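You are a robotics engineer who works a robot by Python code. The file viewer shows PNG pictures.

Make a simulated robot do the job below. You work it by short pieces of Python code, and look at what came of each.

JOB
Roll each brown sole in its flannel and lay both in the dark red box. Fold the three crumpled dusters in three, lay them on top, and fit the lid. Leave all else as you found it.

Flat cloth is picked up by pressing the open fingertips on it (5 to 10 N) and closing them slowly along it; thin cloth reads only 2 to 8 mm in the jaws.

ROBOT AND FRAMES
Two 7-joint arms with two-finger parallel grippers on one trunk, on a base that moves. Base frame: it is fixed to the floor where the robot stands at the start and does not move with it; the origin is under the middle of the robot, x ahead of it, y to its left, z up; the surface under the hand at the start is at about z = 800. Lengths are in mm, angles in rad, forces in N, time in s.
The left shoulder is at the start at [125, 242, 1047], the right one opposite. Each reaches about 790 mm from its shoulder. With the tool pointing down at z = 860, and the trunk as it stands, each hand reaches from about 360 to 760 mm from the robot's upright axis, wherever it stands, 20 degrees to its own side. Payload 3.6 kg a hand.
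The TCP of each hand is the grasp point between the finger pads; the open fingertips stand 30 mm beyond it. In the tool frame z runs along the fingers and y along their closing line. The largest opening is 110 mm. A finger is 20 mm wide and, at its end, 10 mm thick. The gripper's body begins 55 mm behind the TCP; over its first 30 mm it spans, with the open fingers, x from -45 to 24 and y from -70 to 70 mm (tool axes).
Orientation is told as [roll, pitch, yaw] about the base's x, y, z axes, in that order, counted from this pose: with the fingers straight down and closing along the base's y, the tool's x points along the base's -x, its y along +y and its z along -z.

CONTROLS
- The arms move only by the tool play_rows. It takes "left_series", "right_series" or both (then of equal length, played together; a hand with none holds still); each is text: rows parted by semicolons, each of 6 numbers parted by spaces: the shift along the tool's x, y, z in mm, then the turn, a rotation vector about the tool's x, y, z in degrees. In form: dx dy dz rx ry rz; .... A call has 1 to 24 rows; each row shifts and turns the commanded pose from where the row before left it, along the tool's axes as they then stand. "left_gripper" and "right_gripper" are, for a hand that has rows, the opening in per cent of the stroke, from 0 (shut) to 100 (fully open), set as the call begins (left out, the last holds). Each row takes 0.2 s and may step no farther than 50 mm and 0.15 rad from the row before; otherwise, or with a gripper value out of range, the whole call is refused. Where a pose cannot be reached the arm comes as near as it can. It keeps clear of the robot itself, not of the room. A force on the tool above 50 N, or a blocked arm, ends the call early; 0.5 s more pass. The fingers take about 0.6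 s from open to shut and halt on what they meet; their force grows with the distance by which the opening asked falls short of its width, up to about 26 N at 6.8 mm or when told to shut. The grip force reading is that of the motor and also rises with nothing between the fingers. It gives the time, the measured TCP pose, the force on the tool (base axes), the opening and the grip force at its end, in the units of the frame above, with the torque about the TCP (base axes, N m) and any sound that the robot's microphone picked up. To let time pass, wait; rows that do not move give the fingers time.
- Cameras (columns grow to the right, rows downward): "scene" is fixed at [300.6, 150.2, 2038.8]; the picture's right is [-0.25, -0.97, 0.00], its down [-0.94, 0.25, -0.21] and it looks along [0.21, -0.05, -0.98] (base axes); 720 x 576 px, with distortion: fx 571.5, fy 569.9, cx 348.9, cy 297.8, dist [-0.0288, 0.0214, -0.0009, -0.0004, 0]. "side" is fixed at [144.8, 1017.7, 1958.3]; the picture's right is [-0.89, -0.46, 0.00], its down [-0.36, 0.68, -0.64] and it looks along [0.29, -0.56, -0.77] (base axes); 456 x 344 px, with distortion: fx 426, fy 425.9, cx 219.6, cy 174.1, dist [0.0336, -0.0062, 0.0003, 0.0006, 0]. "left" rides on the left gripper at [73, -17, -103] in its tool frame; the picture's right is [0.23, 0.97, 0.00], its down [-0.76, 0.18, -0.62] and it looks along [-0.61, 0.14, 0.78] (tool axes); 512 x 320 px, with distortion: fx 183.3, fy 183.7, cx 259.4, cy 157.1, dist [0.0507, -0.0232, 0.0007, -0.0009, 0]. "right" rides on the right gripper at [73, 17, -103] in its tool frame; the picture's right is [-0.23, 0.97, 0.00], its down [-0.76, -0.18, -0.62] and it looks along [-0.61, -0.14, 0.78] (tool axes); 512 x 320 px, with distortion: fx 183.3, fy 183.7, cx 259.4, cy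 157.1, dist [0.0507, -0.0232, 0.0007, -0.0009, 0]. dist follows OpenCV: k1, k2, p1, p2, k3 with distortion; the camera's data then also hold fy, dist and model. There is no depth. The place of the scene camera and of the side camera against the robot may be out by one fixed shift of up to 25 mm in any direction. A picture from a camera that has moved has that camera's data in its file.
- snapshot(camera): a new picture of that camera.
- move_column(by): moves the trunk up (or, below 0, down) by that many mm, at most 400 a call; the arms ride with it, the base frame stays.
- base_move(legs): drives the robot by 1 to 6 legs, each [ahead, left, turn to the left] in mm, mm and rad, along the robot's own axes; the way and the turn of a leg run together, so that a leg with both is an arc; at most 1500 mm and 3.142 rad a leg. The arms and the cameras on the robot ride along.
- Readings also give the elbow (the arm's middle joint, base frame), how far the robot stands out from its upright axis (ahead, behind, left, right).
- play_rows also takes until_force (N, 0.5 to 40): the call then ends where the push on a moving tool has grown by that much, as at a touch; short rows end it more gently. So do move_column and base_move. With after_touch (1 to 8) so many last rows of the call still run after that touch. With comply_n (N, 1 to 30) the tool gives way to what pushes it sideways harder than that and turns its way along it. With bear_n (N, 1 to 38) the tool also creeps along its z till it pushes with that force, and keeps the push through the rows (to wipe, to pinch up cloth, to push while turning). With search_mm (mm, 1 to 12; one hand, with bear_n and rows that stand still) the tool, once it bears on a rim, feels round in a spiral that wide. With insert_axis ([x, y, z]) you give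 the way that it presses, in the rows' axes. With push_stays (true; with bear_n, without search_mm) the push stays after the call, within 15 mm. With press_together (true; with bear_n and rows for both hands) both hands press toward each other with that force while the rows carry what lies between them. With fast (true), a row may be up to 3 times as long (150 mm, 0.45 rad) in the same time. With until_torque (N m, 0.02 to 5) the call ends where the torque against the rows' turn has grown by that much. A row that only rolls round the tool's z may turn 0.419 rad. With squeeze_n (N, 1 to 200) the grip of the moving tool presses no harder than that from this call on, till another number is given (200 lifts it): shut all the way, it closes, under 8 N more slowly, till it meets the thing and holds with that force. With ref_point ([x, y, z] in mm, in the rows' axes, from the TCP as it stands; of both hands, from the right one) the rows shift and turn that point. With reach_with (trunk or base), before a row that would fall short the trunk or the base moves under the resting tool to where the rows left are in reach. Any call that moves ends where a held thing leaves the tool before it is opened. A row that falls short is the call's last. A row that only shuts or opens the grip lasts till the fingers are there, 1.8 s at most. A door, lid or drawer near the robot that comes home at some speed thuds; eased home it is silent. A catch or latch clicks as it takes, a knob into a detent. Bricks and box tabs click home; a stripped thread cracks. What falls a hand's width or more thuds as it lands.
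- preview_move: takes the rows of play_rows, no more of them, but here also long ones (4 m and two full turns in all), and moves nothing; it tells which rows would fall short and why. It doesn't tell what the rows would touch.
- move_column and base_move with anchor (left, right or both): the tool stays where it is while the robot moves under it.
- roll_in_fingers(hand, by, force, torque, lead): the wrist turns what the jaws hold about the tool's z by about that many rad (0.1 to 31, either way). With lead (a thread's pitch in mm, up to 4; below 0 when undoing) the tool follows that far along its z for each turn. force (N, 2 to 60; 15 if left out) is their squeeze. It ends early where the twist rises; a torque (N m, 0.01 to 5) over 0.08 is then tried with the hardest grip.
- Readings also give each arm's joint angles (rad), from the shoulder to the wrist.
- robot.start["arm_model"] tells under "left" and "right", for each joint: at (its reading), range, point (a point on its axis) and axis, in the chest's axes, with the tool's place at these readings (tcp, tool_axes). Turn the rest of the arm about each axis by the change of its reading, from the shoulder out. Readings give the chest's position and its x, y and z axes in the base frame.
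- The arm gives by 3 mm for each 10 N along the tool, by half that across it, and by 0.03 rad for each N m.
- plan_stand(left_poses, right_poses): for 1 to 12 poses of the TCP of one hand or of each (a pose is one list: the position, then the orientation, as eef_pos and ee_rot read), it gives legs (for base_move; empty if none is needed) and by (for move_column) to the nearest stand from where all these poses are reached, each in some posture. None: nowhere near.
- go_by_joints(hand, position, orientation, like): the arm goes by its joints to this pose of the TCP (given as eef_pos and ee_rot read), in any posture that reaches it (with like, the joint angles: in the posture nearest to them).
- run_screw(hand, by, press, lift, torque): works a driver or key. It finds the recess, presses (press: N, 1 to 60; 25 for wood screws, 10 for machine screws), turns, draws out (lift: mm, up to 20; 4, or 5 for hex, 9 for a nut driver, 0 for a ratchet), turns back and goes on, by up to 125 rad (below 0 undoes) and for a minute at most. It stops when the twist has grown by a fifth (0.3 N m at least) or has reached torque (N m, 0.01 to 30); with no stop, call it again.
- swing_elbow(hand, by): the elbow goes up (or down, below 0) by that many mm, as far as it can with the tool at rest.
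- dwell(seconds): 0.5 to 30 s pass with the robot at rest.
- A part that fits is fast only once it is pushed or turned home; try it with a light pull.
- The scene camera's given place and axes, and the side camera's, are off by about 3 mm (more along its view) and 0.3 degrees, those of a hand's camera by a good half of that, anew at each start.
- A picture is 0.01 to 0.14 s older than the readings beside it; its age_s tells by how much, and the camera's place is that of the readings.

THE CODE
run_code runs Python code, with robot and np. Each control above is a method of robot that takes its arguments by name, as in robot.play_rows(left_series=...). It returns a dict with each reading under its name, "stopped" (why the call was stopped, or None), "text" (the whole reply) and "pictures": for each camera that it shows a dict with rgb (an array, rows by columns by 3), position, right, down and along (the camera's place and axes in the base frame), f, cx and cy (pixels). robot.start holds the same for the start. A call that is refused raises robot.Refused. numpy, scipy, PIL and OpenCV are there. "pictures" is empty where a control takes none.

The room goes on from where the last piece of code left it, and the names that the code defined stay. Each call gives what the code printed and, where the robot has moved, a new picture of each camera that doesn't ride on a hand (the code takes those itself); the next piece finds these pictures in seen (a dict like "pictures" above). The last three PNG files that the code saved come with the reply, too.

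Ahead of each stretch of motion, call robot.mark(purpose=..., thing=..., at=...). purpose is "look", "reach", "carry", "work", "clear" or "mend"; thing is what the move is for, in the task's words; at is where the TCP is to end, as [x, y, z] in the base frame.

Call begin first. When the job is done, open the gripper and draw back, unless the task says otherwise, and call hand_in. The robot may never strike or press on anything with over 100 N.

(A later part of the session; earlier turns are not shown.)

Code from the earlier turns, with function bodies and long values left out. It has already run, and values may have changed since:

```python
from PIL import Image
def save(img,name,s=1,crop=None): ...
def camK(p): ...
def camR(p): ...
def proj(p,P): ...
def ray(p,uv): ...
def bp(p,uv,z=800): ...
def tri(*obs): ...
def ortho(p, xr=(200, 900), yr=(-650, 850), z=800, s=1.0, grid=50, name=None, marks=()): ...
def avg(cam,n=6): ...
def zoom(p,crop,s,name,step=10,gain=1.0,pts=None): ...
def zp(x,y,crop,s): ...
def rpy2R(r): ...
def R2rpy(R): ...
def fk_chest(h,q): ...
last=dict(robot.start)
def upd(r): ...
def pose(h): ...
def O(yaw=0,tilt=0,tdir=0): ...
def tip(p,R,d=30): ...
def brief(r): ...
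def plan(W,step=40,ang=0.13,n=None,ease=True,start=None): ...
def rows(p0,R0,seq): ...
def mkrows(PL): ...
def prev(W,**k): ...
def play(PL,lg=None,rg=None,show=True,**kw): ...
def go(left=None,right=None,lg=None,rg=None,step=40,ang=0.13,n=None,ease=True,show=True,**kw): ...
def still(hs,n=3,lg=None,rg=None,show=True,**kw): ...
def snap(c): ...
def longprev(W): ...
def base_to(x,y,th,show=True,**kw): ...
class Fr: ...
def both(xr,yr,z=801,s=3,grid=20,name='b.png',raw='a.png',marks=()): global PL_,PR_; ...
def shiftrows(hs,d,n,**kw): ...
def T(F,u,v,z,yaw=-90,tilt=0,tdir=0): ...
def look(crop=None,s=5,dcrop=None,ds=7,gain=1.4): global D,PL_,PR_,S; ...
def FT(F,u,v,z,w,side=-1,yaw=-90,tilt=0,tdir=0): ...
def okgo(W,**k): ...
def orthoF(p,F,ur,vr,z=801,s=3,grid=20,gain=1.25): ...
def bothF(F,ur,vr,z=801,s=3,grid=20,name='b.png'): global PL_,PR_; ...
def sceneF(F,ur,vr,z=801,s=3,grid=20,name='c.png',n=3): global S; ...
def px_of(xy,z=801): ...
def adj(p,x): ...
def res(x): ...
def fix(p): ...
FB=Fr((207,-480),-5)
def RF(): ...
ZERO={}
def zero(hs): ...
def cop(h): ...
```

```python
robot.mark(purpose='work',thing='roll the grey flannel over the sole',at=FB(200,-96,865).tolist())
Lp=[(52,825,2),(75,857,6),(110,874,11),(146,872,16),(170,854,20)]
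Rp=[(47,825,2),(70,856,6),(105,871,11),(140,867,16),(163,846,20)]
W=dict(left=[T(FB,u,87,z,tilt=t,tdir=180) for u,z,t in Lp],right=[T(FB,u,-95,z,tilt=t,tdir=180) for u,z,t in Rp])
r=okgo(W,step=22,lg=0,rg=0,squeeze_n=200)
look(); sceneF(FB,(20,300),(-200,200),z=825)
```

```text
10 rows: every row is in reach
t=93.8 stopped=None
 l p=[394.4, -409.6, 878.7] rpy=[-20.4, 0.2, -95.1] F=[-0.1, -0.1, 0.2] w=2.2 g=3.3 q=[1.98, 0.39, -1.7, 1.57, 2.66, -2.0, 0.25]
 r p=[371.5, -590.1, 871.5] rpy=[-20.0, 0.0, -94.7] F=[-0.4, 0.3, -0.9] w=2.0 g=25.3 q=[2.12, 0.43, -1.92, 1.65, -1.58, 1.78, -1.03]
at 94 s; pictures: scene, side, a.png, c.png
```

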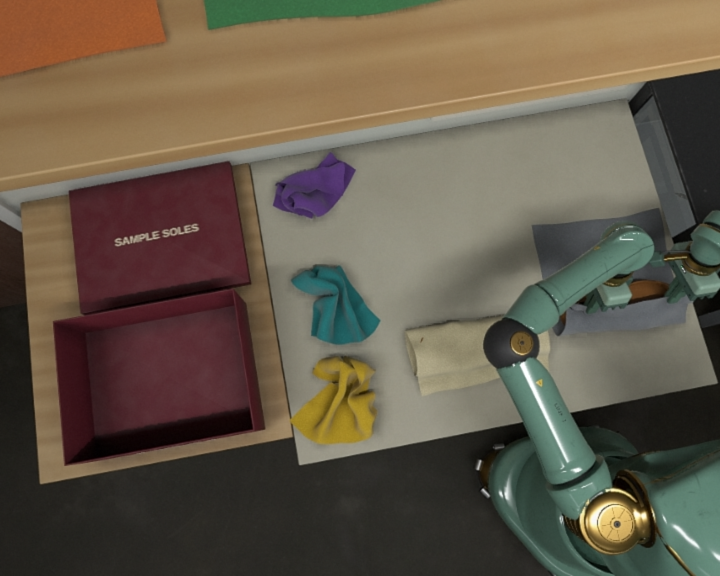

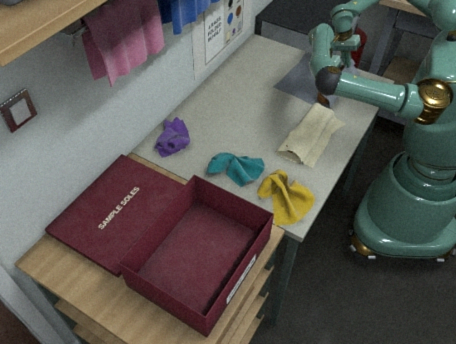

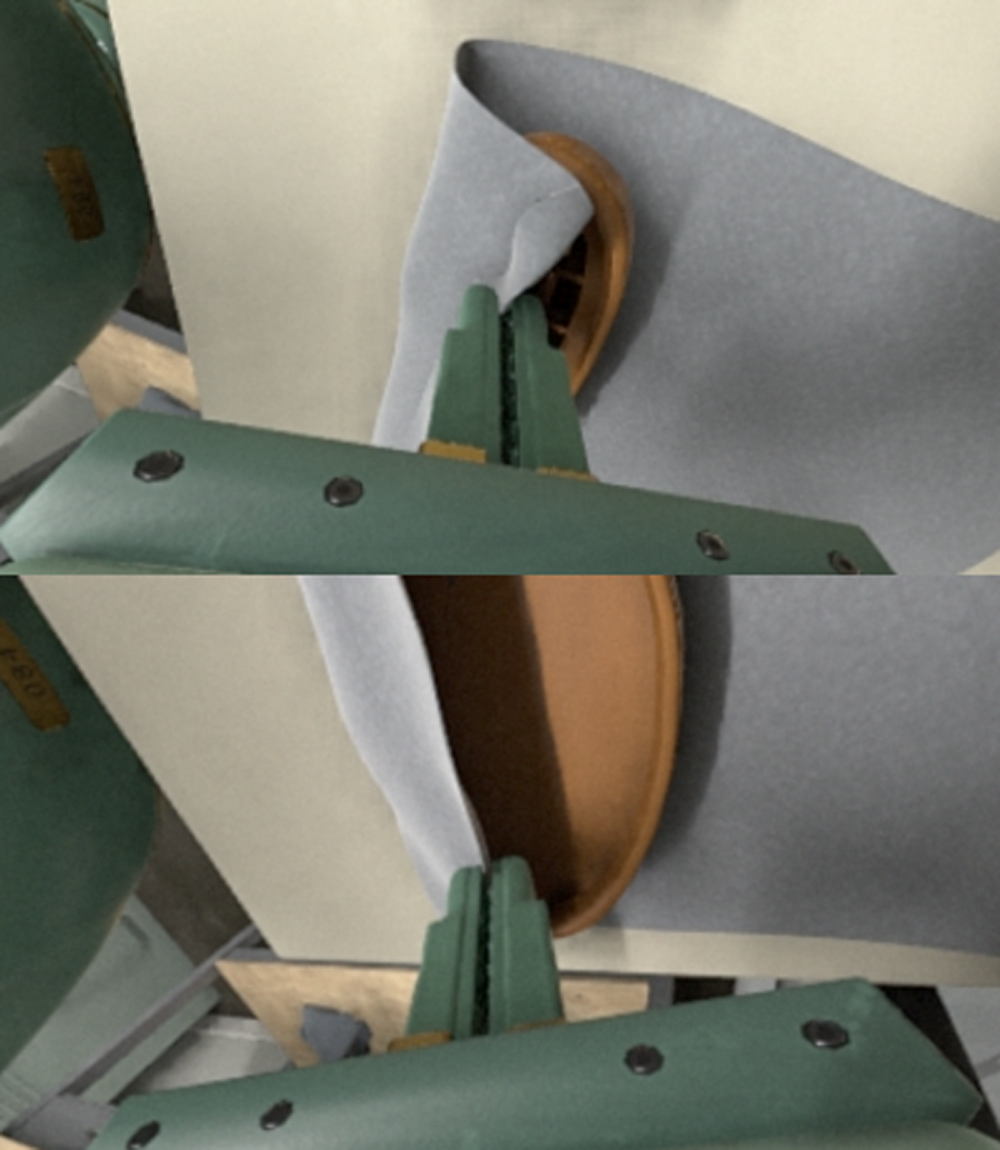

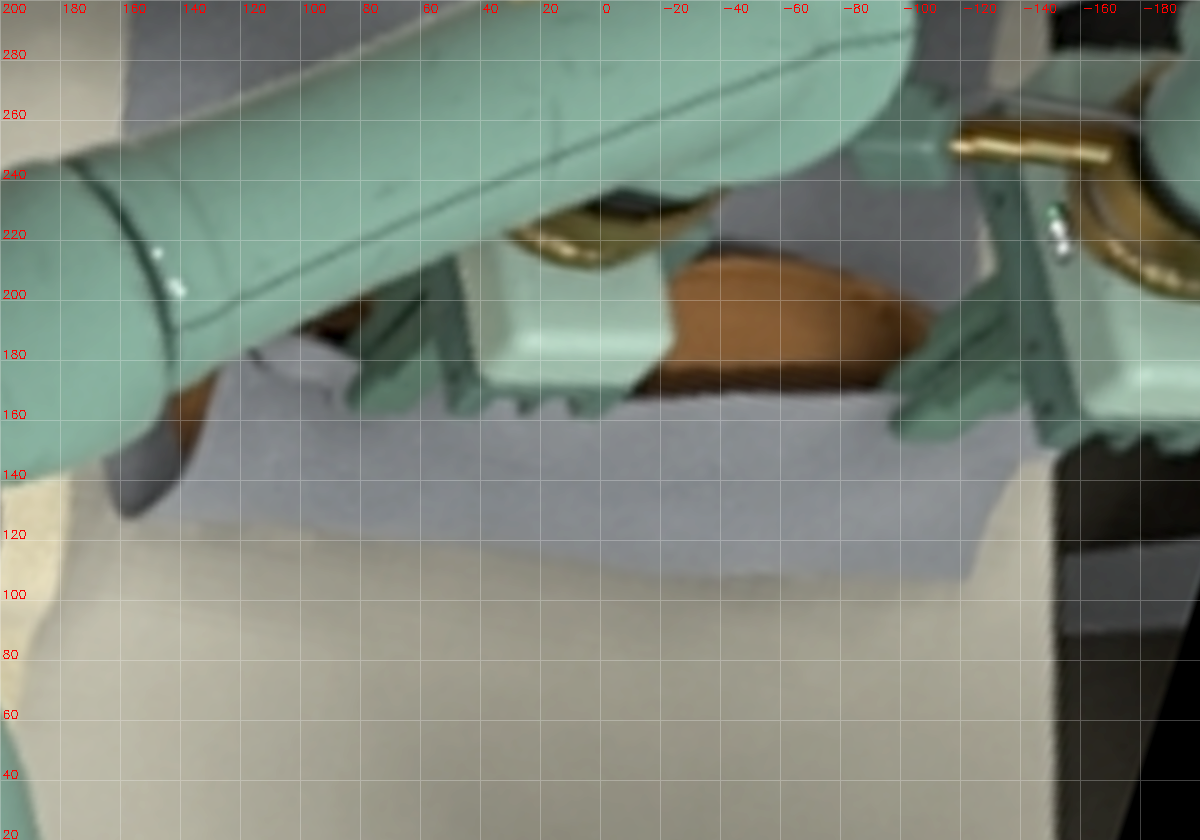

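```python
r=go(left=[T(FB,173,95,851,tilt=20,tdir=180)],right=[T(FB,163,-95,843,tilt=20,tdir=180)],n=1,show=False)
W=dict(left=[T(FB,183,95,847,tilt=17,tdir=180),T(FB,203,95,843,tilt=12,tdir=180),T(FB,222,96,850,tilt=6,tdir=180)],right=[T(FB,173,-95,838,tilt=17,tdir=180),T(FB,195,-95,833,tilt=12,tdir=180),T(FB,218,-95,845,tilt=6,tdir=180)])
r=okgo(W,step=14,lg=16,rg=16)
robot.mark(purpose='reach',thing='far edge of the grey flannel',at=FB(356,-100,830).tolist())
W=dict(left=[T(FB,290,98,856),T(FB,353,100,830,tilt=0.3,tdir=180)],right=[T(FB,290,-98,853),T(FB,353,-100,830)])
r=okgo(W,lg=50,rg=50,step=38)
bothF(FB,(290,430),(-200,200)); sceneF(FB,(60,430),(-200,200),z=820)
```

```text
5 rows: every row is in reach
t=96.3 stopped=None
 l p=[439.9, -403.4, 879.9] rpy=[-6.1, 0.1, -95.1] F=[0.2, 0.1, 0.0] w=16.2 g=0.0 q=[1.97, 0.42, -1.65, 1.59, 2.38, -1.92, 0.21]
 r p=[418.5, -593.9, 874.4] rpy=[-6.5, -0.3, -95.2] F=[0.2, 0.1, -0.3] w=16.0 g=0.1 q=[2.15, 0.42, -1.92, 1.63, -1.71, 1.66, -0.95]
5 rows: every row is in reach
t=97.9 stopped=None
 l p=[566.8, -410.4, 860.5] rpy=[-0.4, -0.2, -95.1] F=[0.2, 0.0, 0.3] w=50.2 g=0.0 q=[1.86, 0.18, -1.55, 0.92, 2.19, -1.93, -0.21]
 r p=[550.6, -609.6, 861.0] rpy=[0.1, 0.2, -94.9] F=[0.5, 0.1, -0.3] w=50.0 g=0.0 q=[2.05, 0.18, -1.96, 0.96, -1.71, 1.66, -1.36]
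at 98 s; pictures: scene, side, b.png, c.png
```

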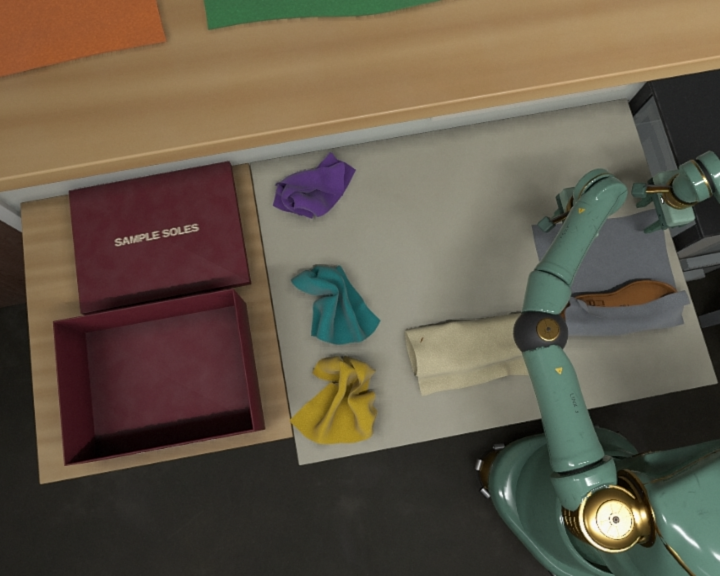

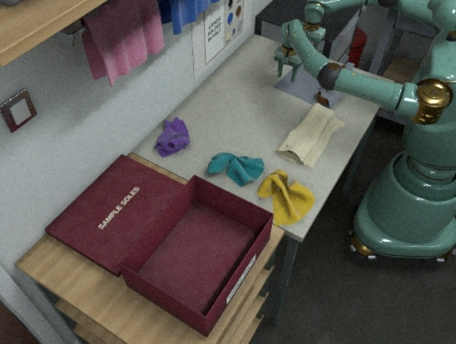

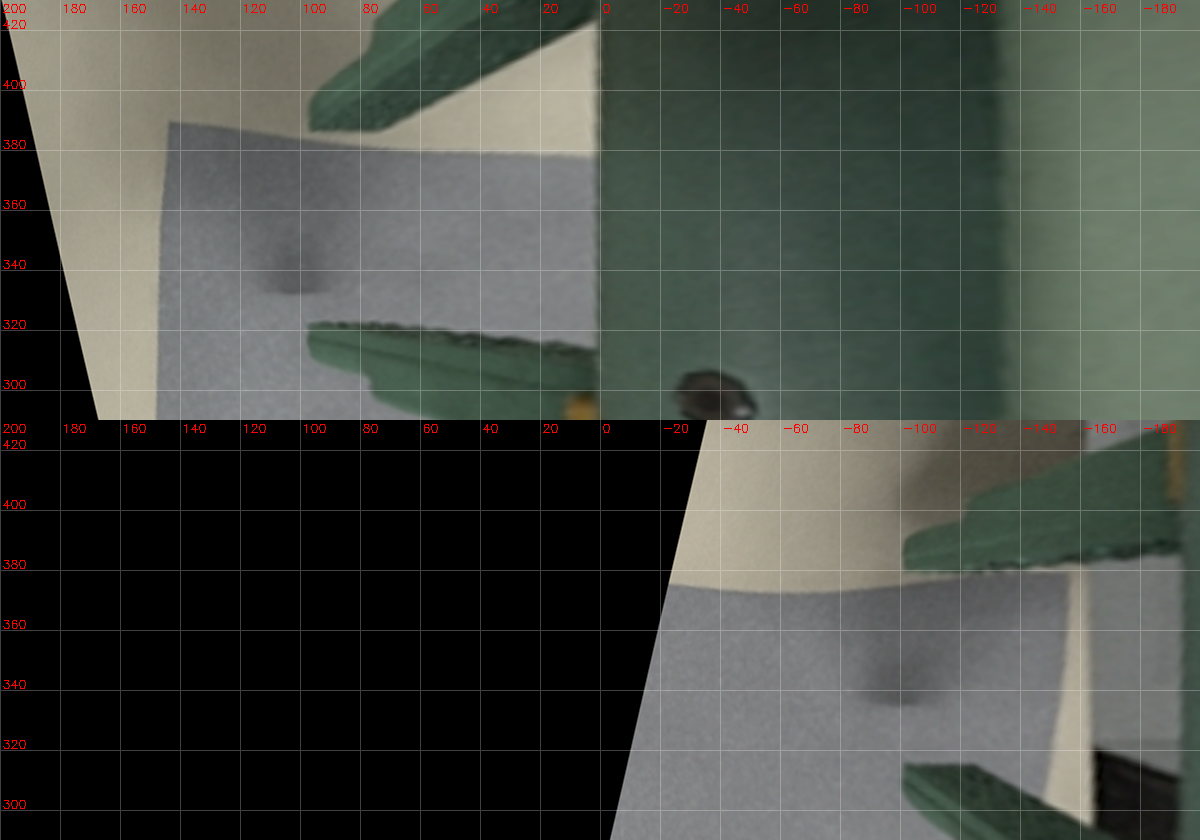

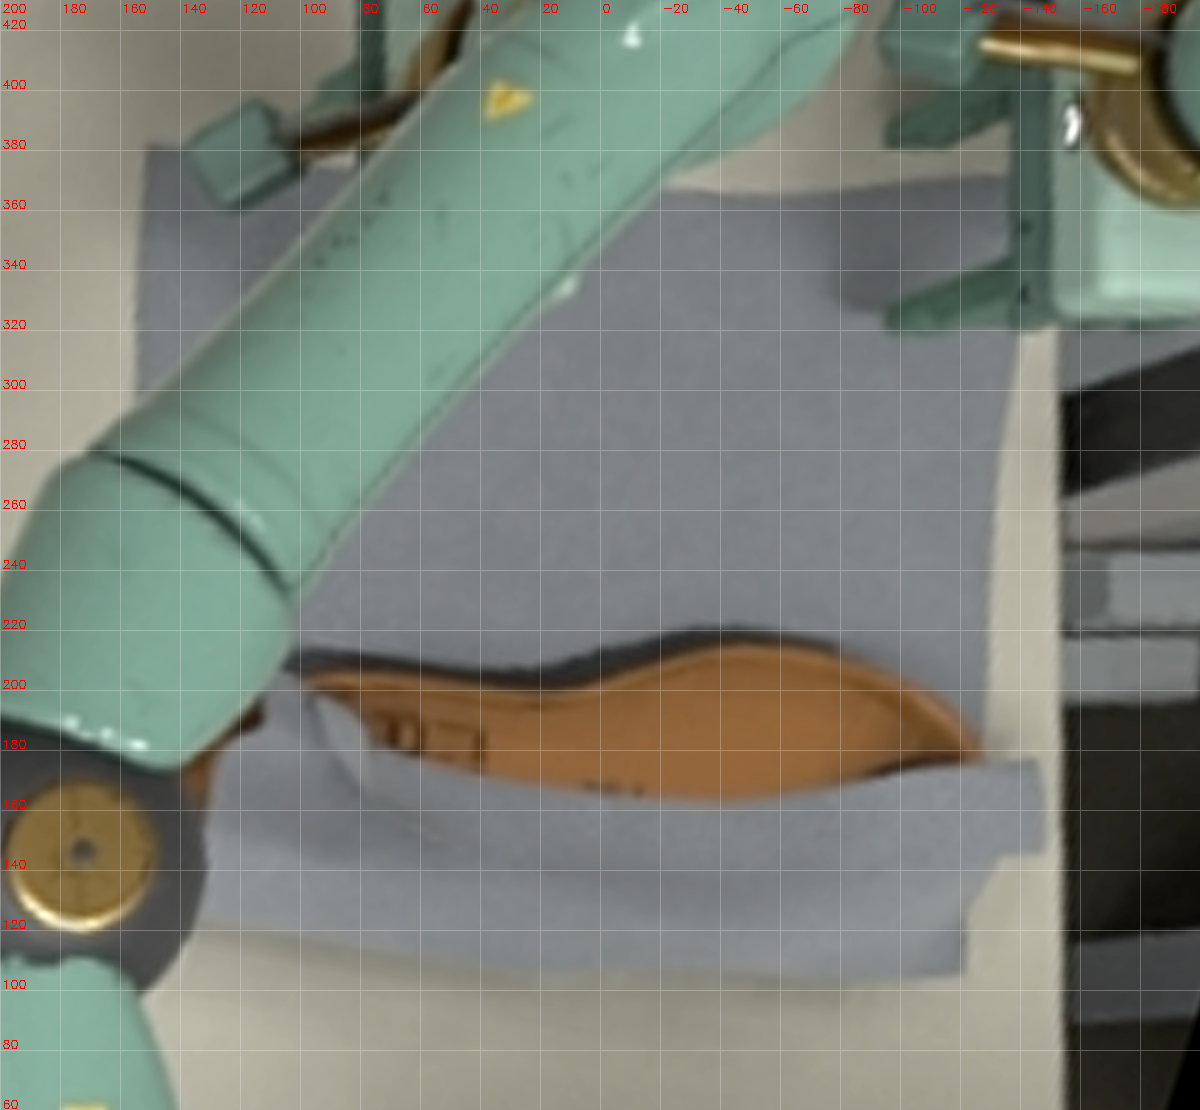

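```python
robot.mark(purpose='mend',thing='turn the hem of the grey flannel forward',at=FB(200,-84,880).tolist())
W=dict(left=[FT(FB,220,80,872,70,tilt=18),FT(FB,140,68,862,70,tilt=33),FT(FB,132,68,850,70,tilt=36)],right=[FT(FB,220,-90,866,70,tilt=18),FT(FB,136,-84,856,70,tilt=33),FT(FB,126,-84,843,70,tilt=36)])
r=okgo(W,lg=70,rg=70,step=38); zero(['left','right'])
look(); sceneF(FB,(60,300),(-200,200),z=828)
```

```text
8 rows: every row is in reach
t=100.0 stopped=None
 l p=[355.4, -425.5, 894.5] rpy=[36.4, 0.0, -94.7] F=[0.5, 0.2, 0.1] w=70.2 g=0.1 q=[2.14, 0.38, -1.8, 2.36, 1.68, -1.9, 1.05]
 r p=[335.2, -575.1, 887.6] rpy=[36.3, 0.0, -94.8] F=[0.4, 1.5, 1.1] w=70.0 g=0.1 q=[2.36, 0.4, -2.03, 2.44, -2.54, 1.61, 0.08]
at 100 s; pictures: scene, side, a.png, c.png
```

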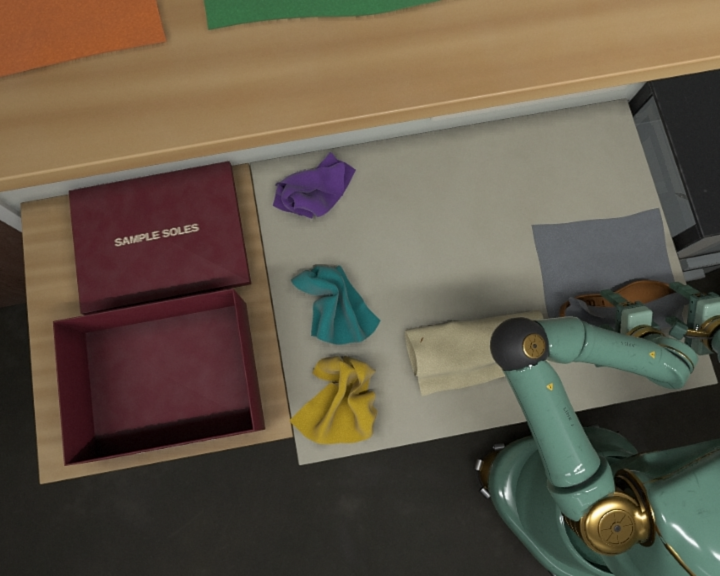

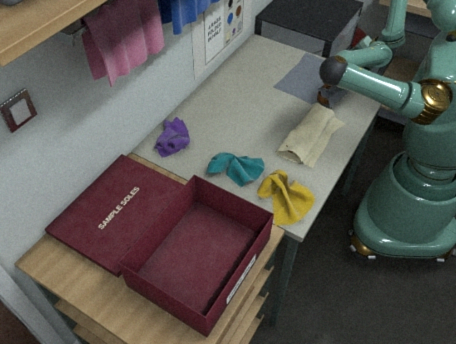

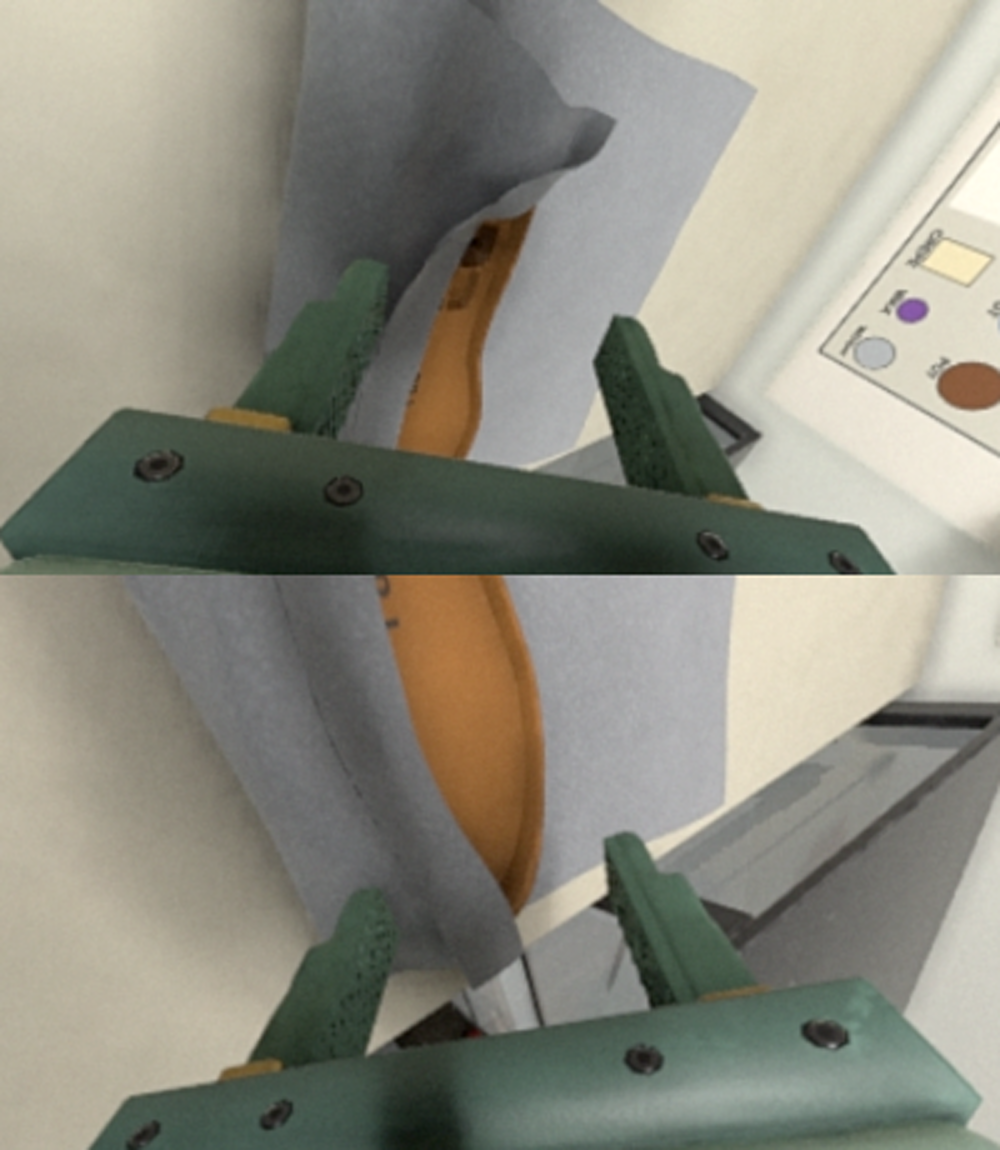

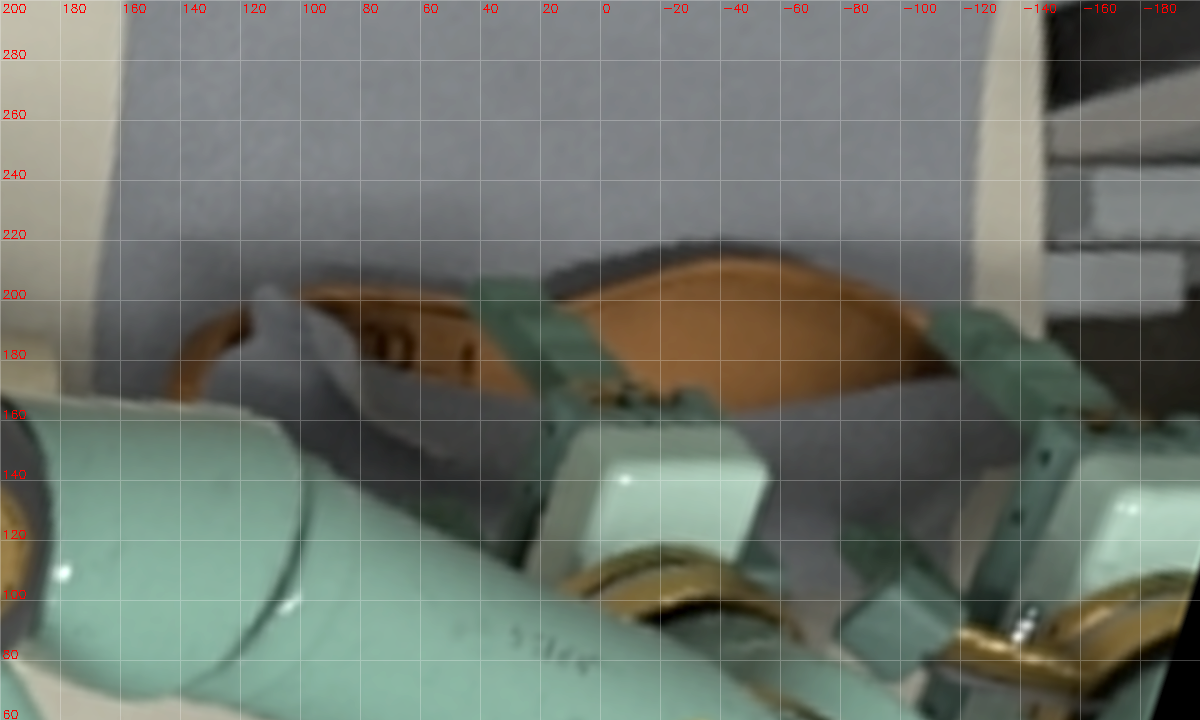

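```python
robot.mark(purpose='mend',thing='turn the hem of the grey flannel forward',at=FB(200,-20,880).tolist())
W=dict(left=[FT(FB,150,84,848,70,tilt=30),FT(FB,178,82,845,70,tilt=22)],right=[T(FB,270,-98,868,tilt=12),T(FB,350,-100,832)])
r=okgo(W,rg=50,step=38,show=False)
W=dict(left=[FT(FB,182,55,843,70,tilt=22),FT(FB,180,20,839,70,tilt=22),FT(FB,177,-10,835,70,tilt=22)])
r=okgo(W,step=14)
look(); sceneF(FB,(60,300),(-200,200),z=828)
```

```text
7 rows: every row is in reach
8 rows: every row is in reach
t=104.0 stopped=None
 l p=[404.5, -508.1, 875.4] rpy=[21.9, 0.2, -94.6] F=[0.2, 0.0, 0.0] w=70.2 g=0.0 q=[2.01, 0.18, -1.7, 1.84, 1.84, -1.77, 0.67]
 r p=[546.7, -611.0, 860.8] rpy=[-0.1, 0.0, -95.2] F=[0.1, 0.4, 0.0] w=50.0 g=0.0 q=[2.07, 0.19, -2.0, 0.99, -1.67, 1.63, -1.34]
at 104 s; pictures: scene, side, a.png, c.png
```

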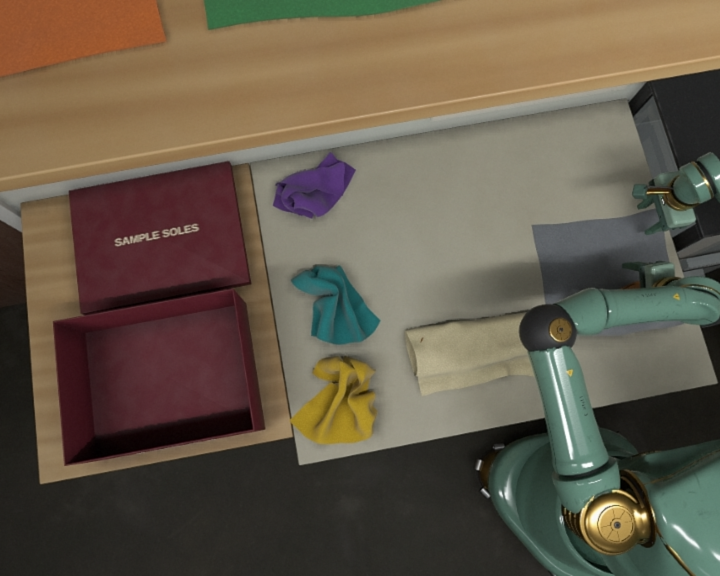

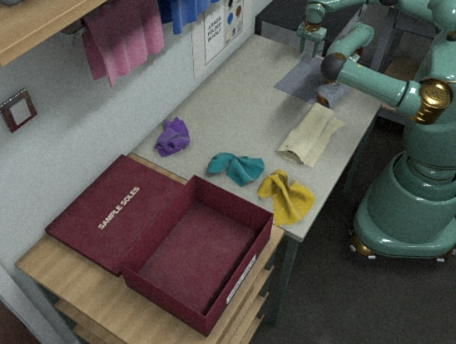

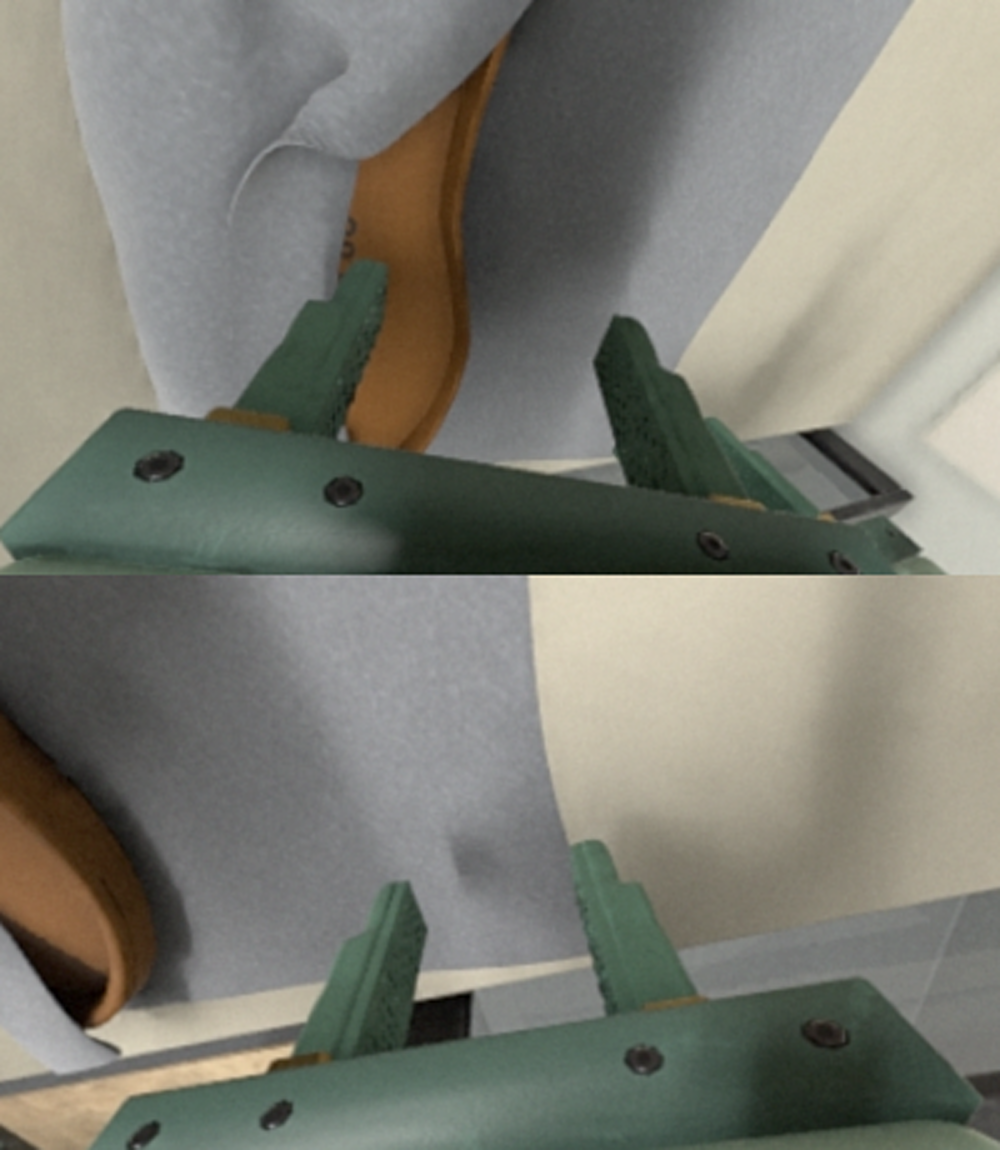

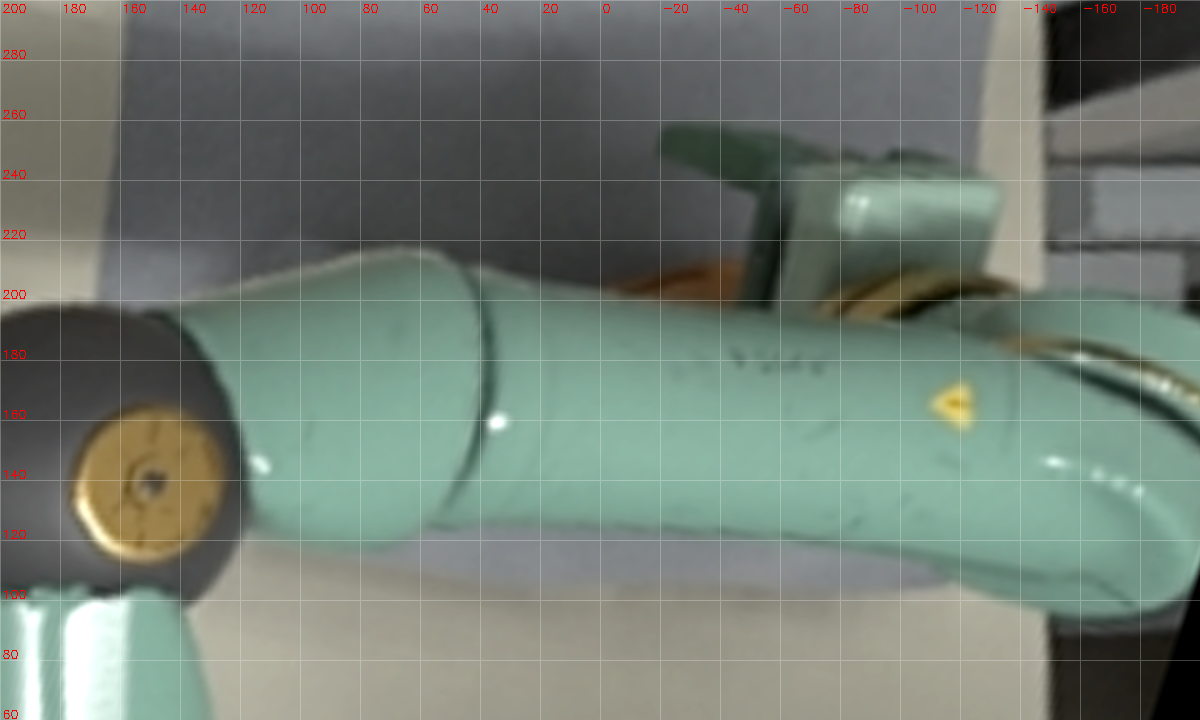

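```python
PL_=avg('left',4)
Image.fromarray(orthoF(PL_,FB,(90,240),(-140,100),824,5,grid=10,gain=1.4)).save('a.png')
zoom(PL_,(110,0,260,170),6,'b.png',gain=1.4); print(FB.inv(PL_['position']))
```

```text
[143.4  61.6 964.6]
at 104 s; pictures: a.png, b.png
```

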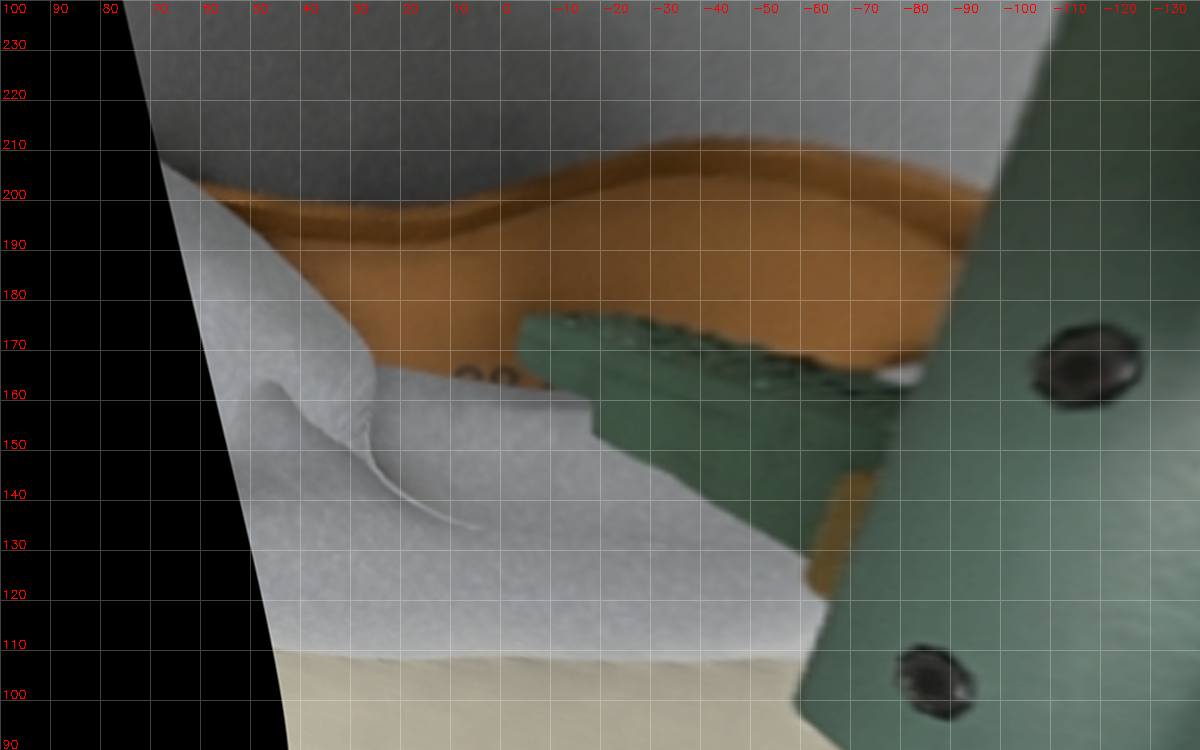

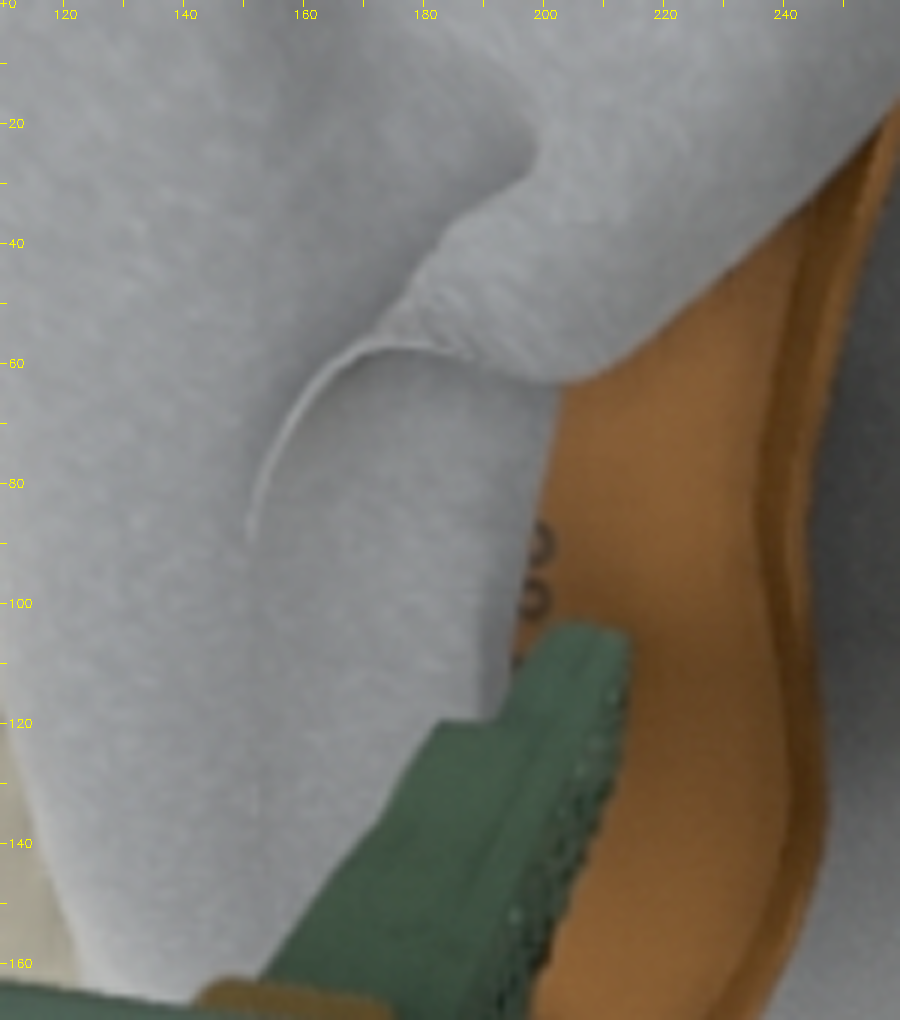

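```python
W=dict(left=[FT(FB,172,0,856,70,tilt=22),FT(FB,152,40,858,70,tilt=22),FT(FB,152,52,842,70,tilt=22)])
r=okgo(W,step=22,show=False)
r=go(left=[FT(FB,154,48,822,70,tilt=22)],step=5,until_force=2)
def fing(h,F,side=-1):
    p,R=pose(h); return F.inv(p+R@np.array([0,side*last[h+'_width']/2,30]))
print(fing('left',FB)); look()
```

```text
6 rows: every row is in reach
t=107.2 stopped=stopped in row 5 (left hand): the force on the tool changed by as much as was asked; the commanded pose now lies on the row's line, as far along as the tool got
 l p=[385.3, -445.9, 871.1] rpy=[22.2, 0.0, -95.2] F=[0.7, 0.0, 1.7] w=70.2 g=0.1 q=[2.02, 0.38, -1.73, 2.09, 1.8, -1.76, 0.71]
 r p=[546.4, -610.9, 861.0] rpy=[-0.1, 0.0, -95.2] F=[0.3, 0.5, -0.2] w=50.0 g=0.0 q=[2.07, 0.19, -2.0, 0.99, -1.67, 1.63, -1.34]
[153.5  49.6 830.1]
at 108 s; pictures: scene, side, a.png
```

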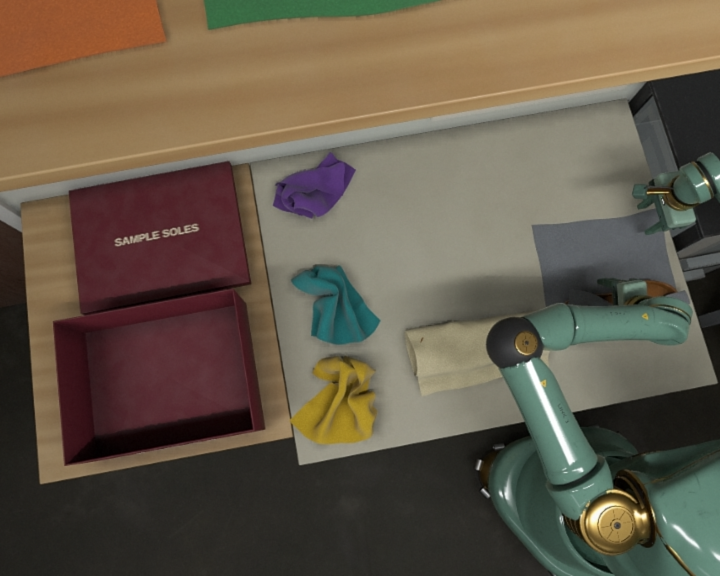

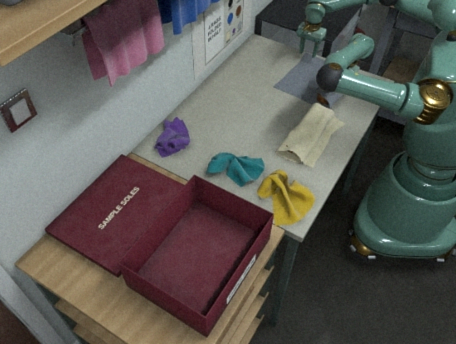

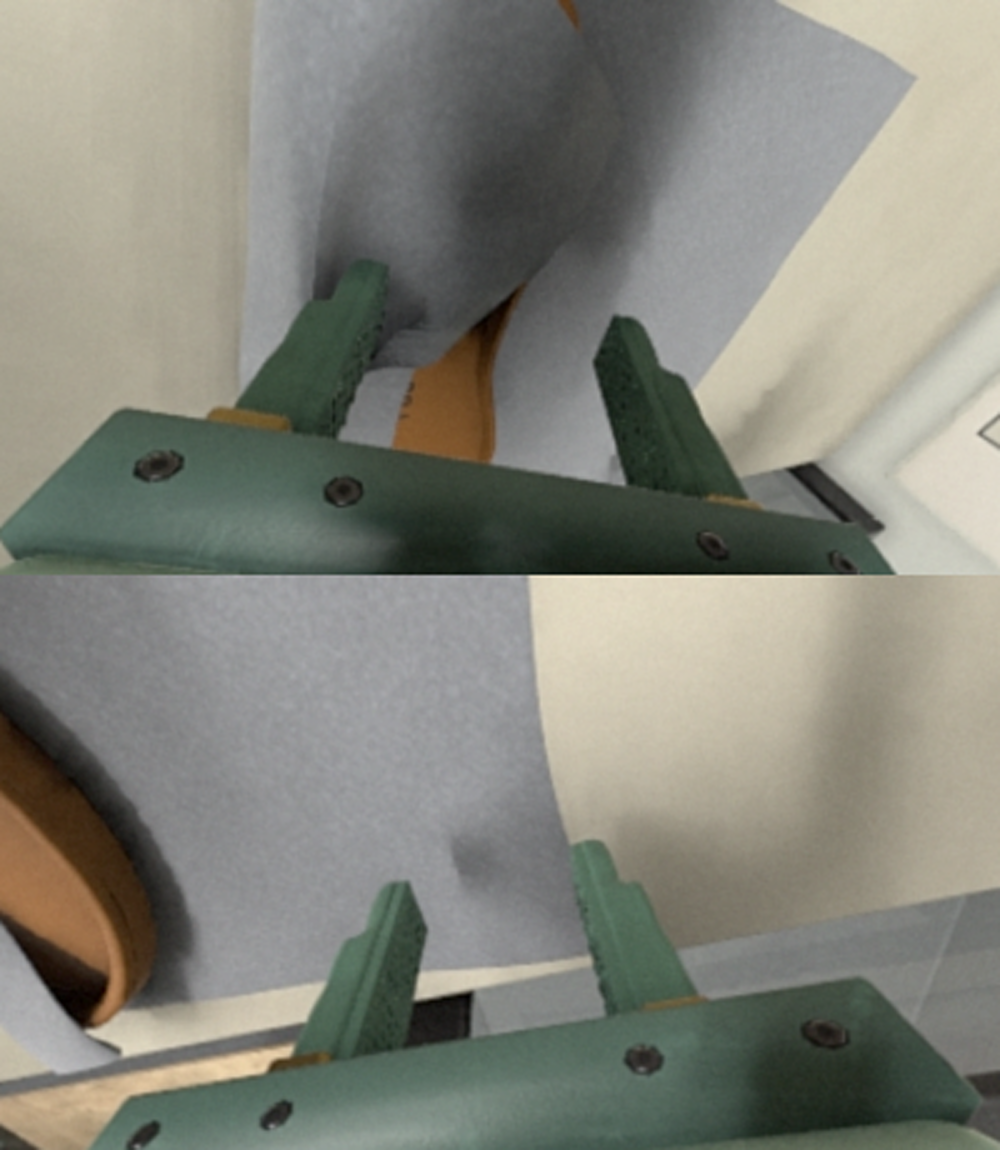

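```python
W=dict(left=[FT(FB,157,35,831,70,tilt=22),FT(FB,160,5,827,70,tilt=22),FT(FB,160,-35,823,70,tilt=22)])
r=okgo(W,step=12)
look()
```

```text
9 rows: every row is in reach
t=109.7 stopped=None
 l p=[383.8, -528.8, 867.8] rpy=[21.7, 0.4, -94.9] F=[0.8, 6.2, 10.7] w=69.5 g=0.0 q=[2.01, 0.1, -1.73, 1.83, 1.85, -1.76, 0.73]
 r p=[546.2, -610.5, 861.0] rpy=[-0.1, -0.1, -95.2] F=[0.5, 0.2, -0.1] w=50.0 g=0.1 q=[2.07, 0.19, -2.0, 0.99, -1.67, 1.63, -1.34]
at 110 s; pictures: scene, side, a.png
```

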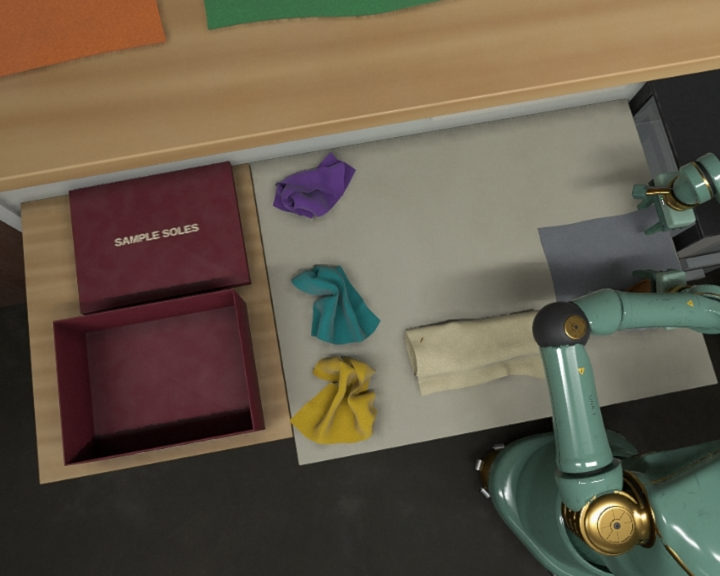

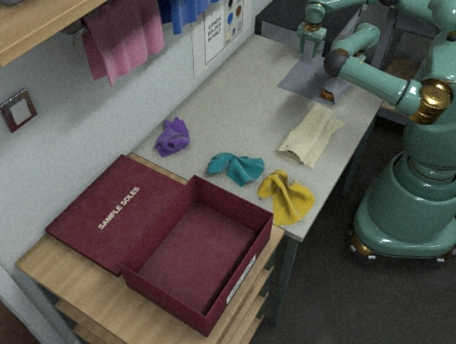

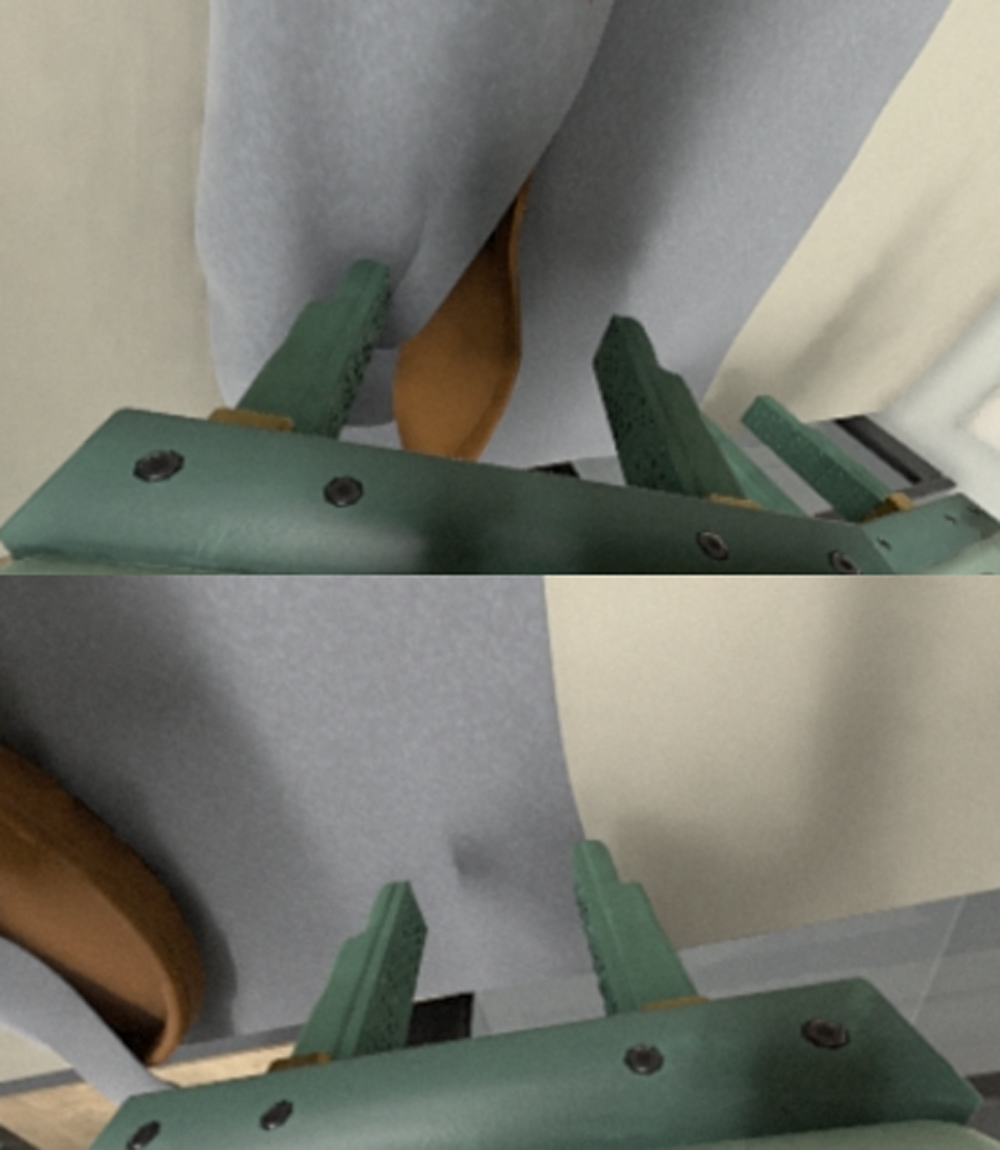

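```python
print(fing('left',FB))
r=go(left=[FT(FB,160,-32,832,70,tilt=22)],n=1); print(fing('left',FB))
W=dict(left=[FT(FB,161,-70,832,70,tilt=22),FT(FB,166,-105,833,70,tilt=22)])
r=okgo(W,step=12,until_force=2.5); print(fing('left',FB))
look()
```

```text
[159.2 -33.  827.1]
t=110.5 stopped=None
 l p=[384.6, -529.8, 869.1] rpy=[22.2, -0.4, -95.1] F=[0.1, 0.2, 0.2] w=70.2 g=0.0 q=[2.01, 0.11, -1.72, 1.84, 1.83, -1.76, 0.73]
 r p=[546.6, -611.3, 861.1] rpy=[-0.1, 0.0, -95.3] F=[0.2, 0.3, 0.0] w=50.0 g=0.0 q=[2.07, 0.19, -2.0, 0.99, -1.67, 1.63, -1.34]
[160.1 -34.4 828.1]
7 rows: every row is in reach
t=113.8 stopped=None
 l p=[384.7, -600.6, 874.1] rpy=[22.3, 0.1, -95.0] F=[0.3, -0.1, 0.5] w=70.2 g=0.1 q=[2.01, -0.12, -1.7, 1.57, 1.87, -1.77, 0.69]
 r p=[546.7, -611.0, 860.8] rpy=[-0.2, 0.0, -95.3] F=[0.3, 0.4, -0.2] w=50.0 g=0.1 q=[2.07, 0.19, -2.0, 0.99, -1.67, 1.63, -1.34]
[ 166.5 -104.6  833. ]
at 114 s; pictures: scene, side, a.png
```

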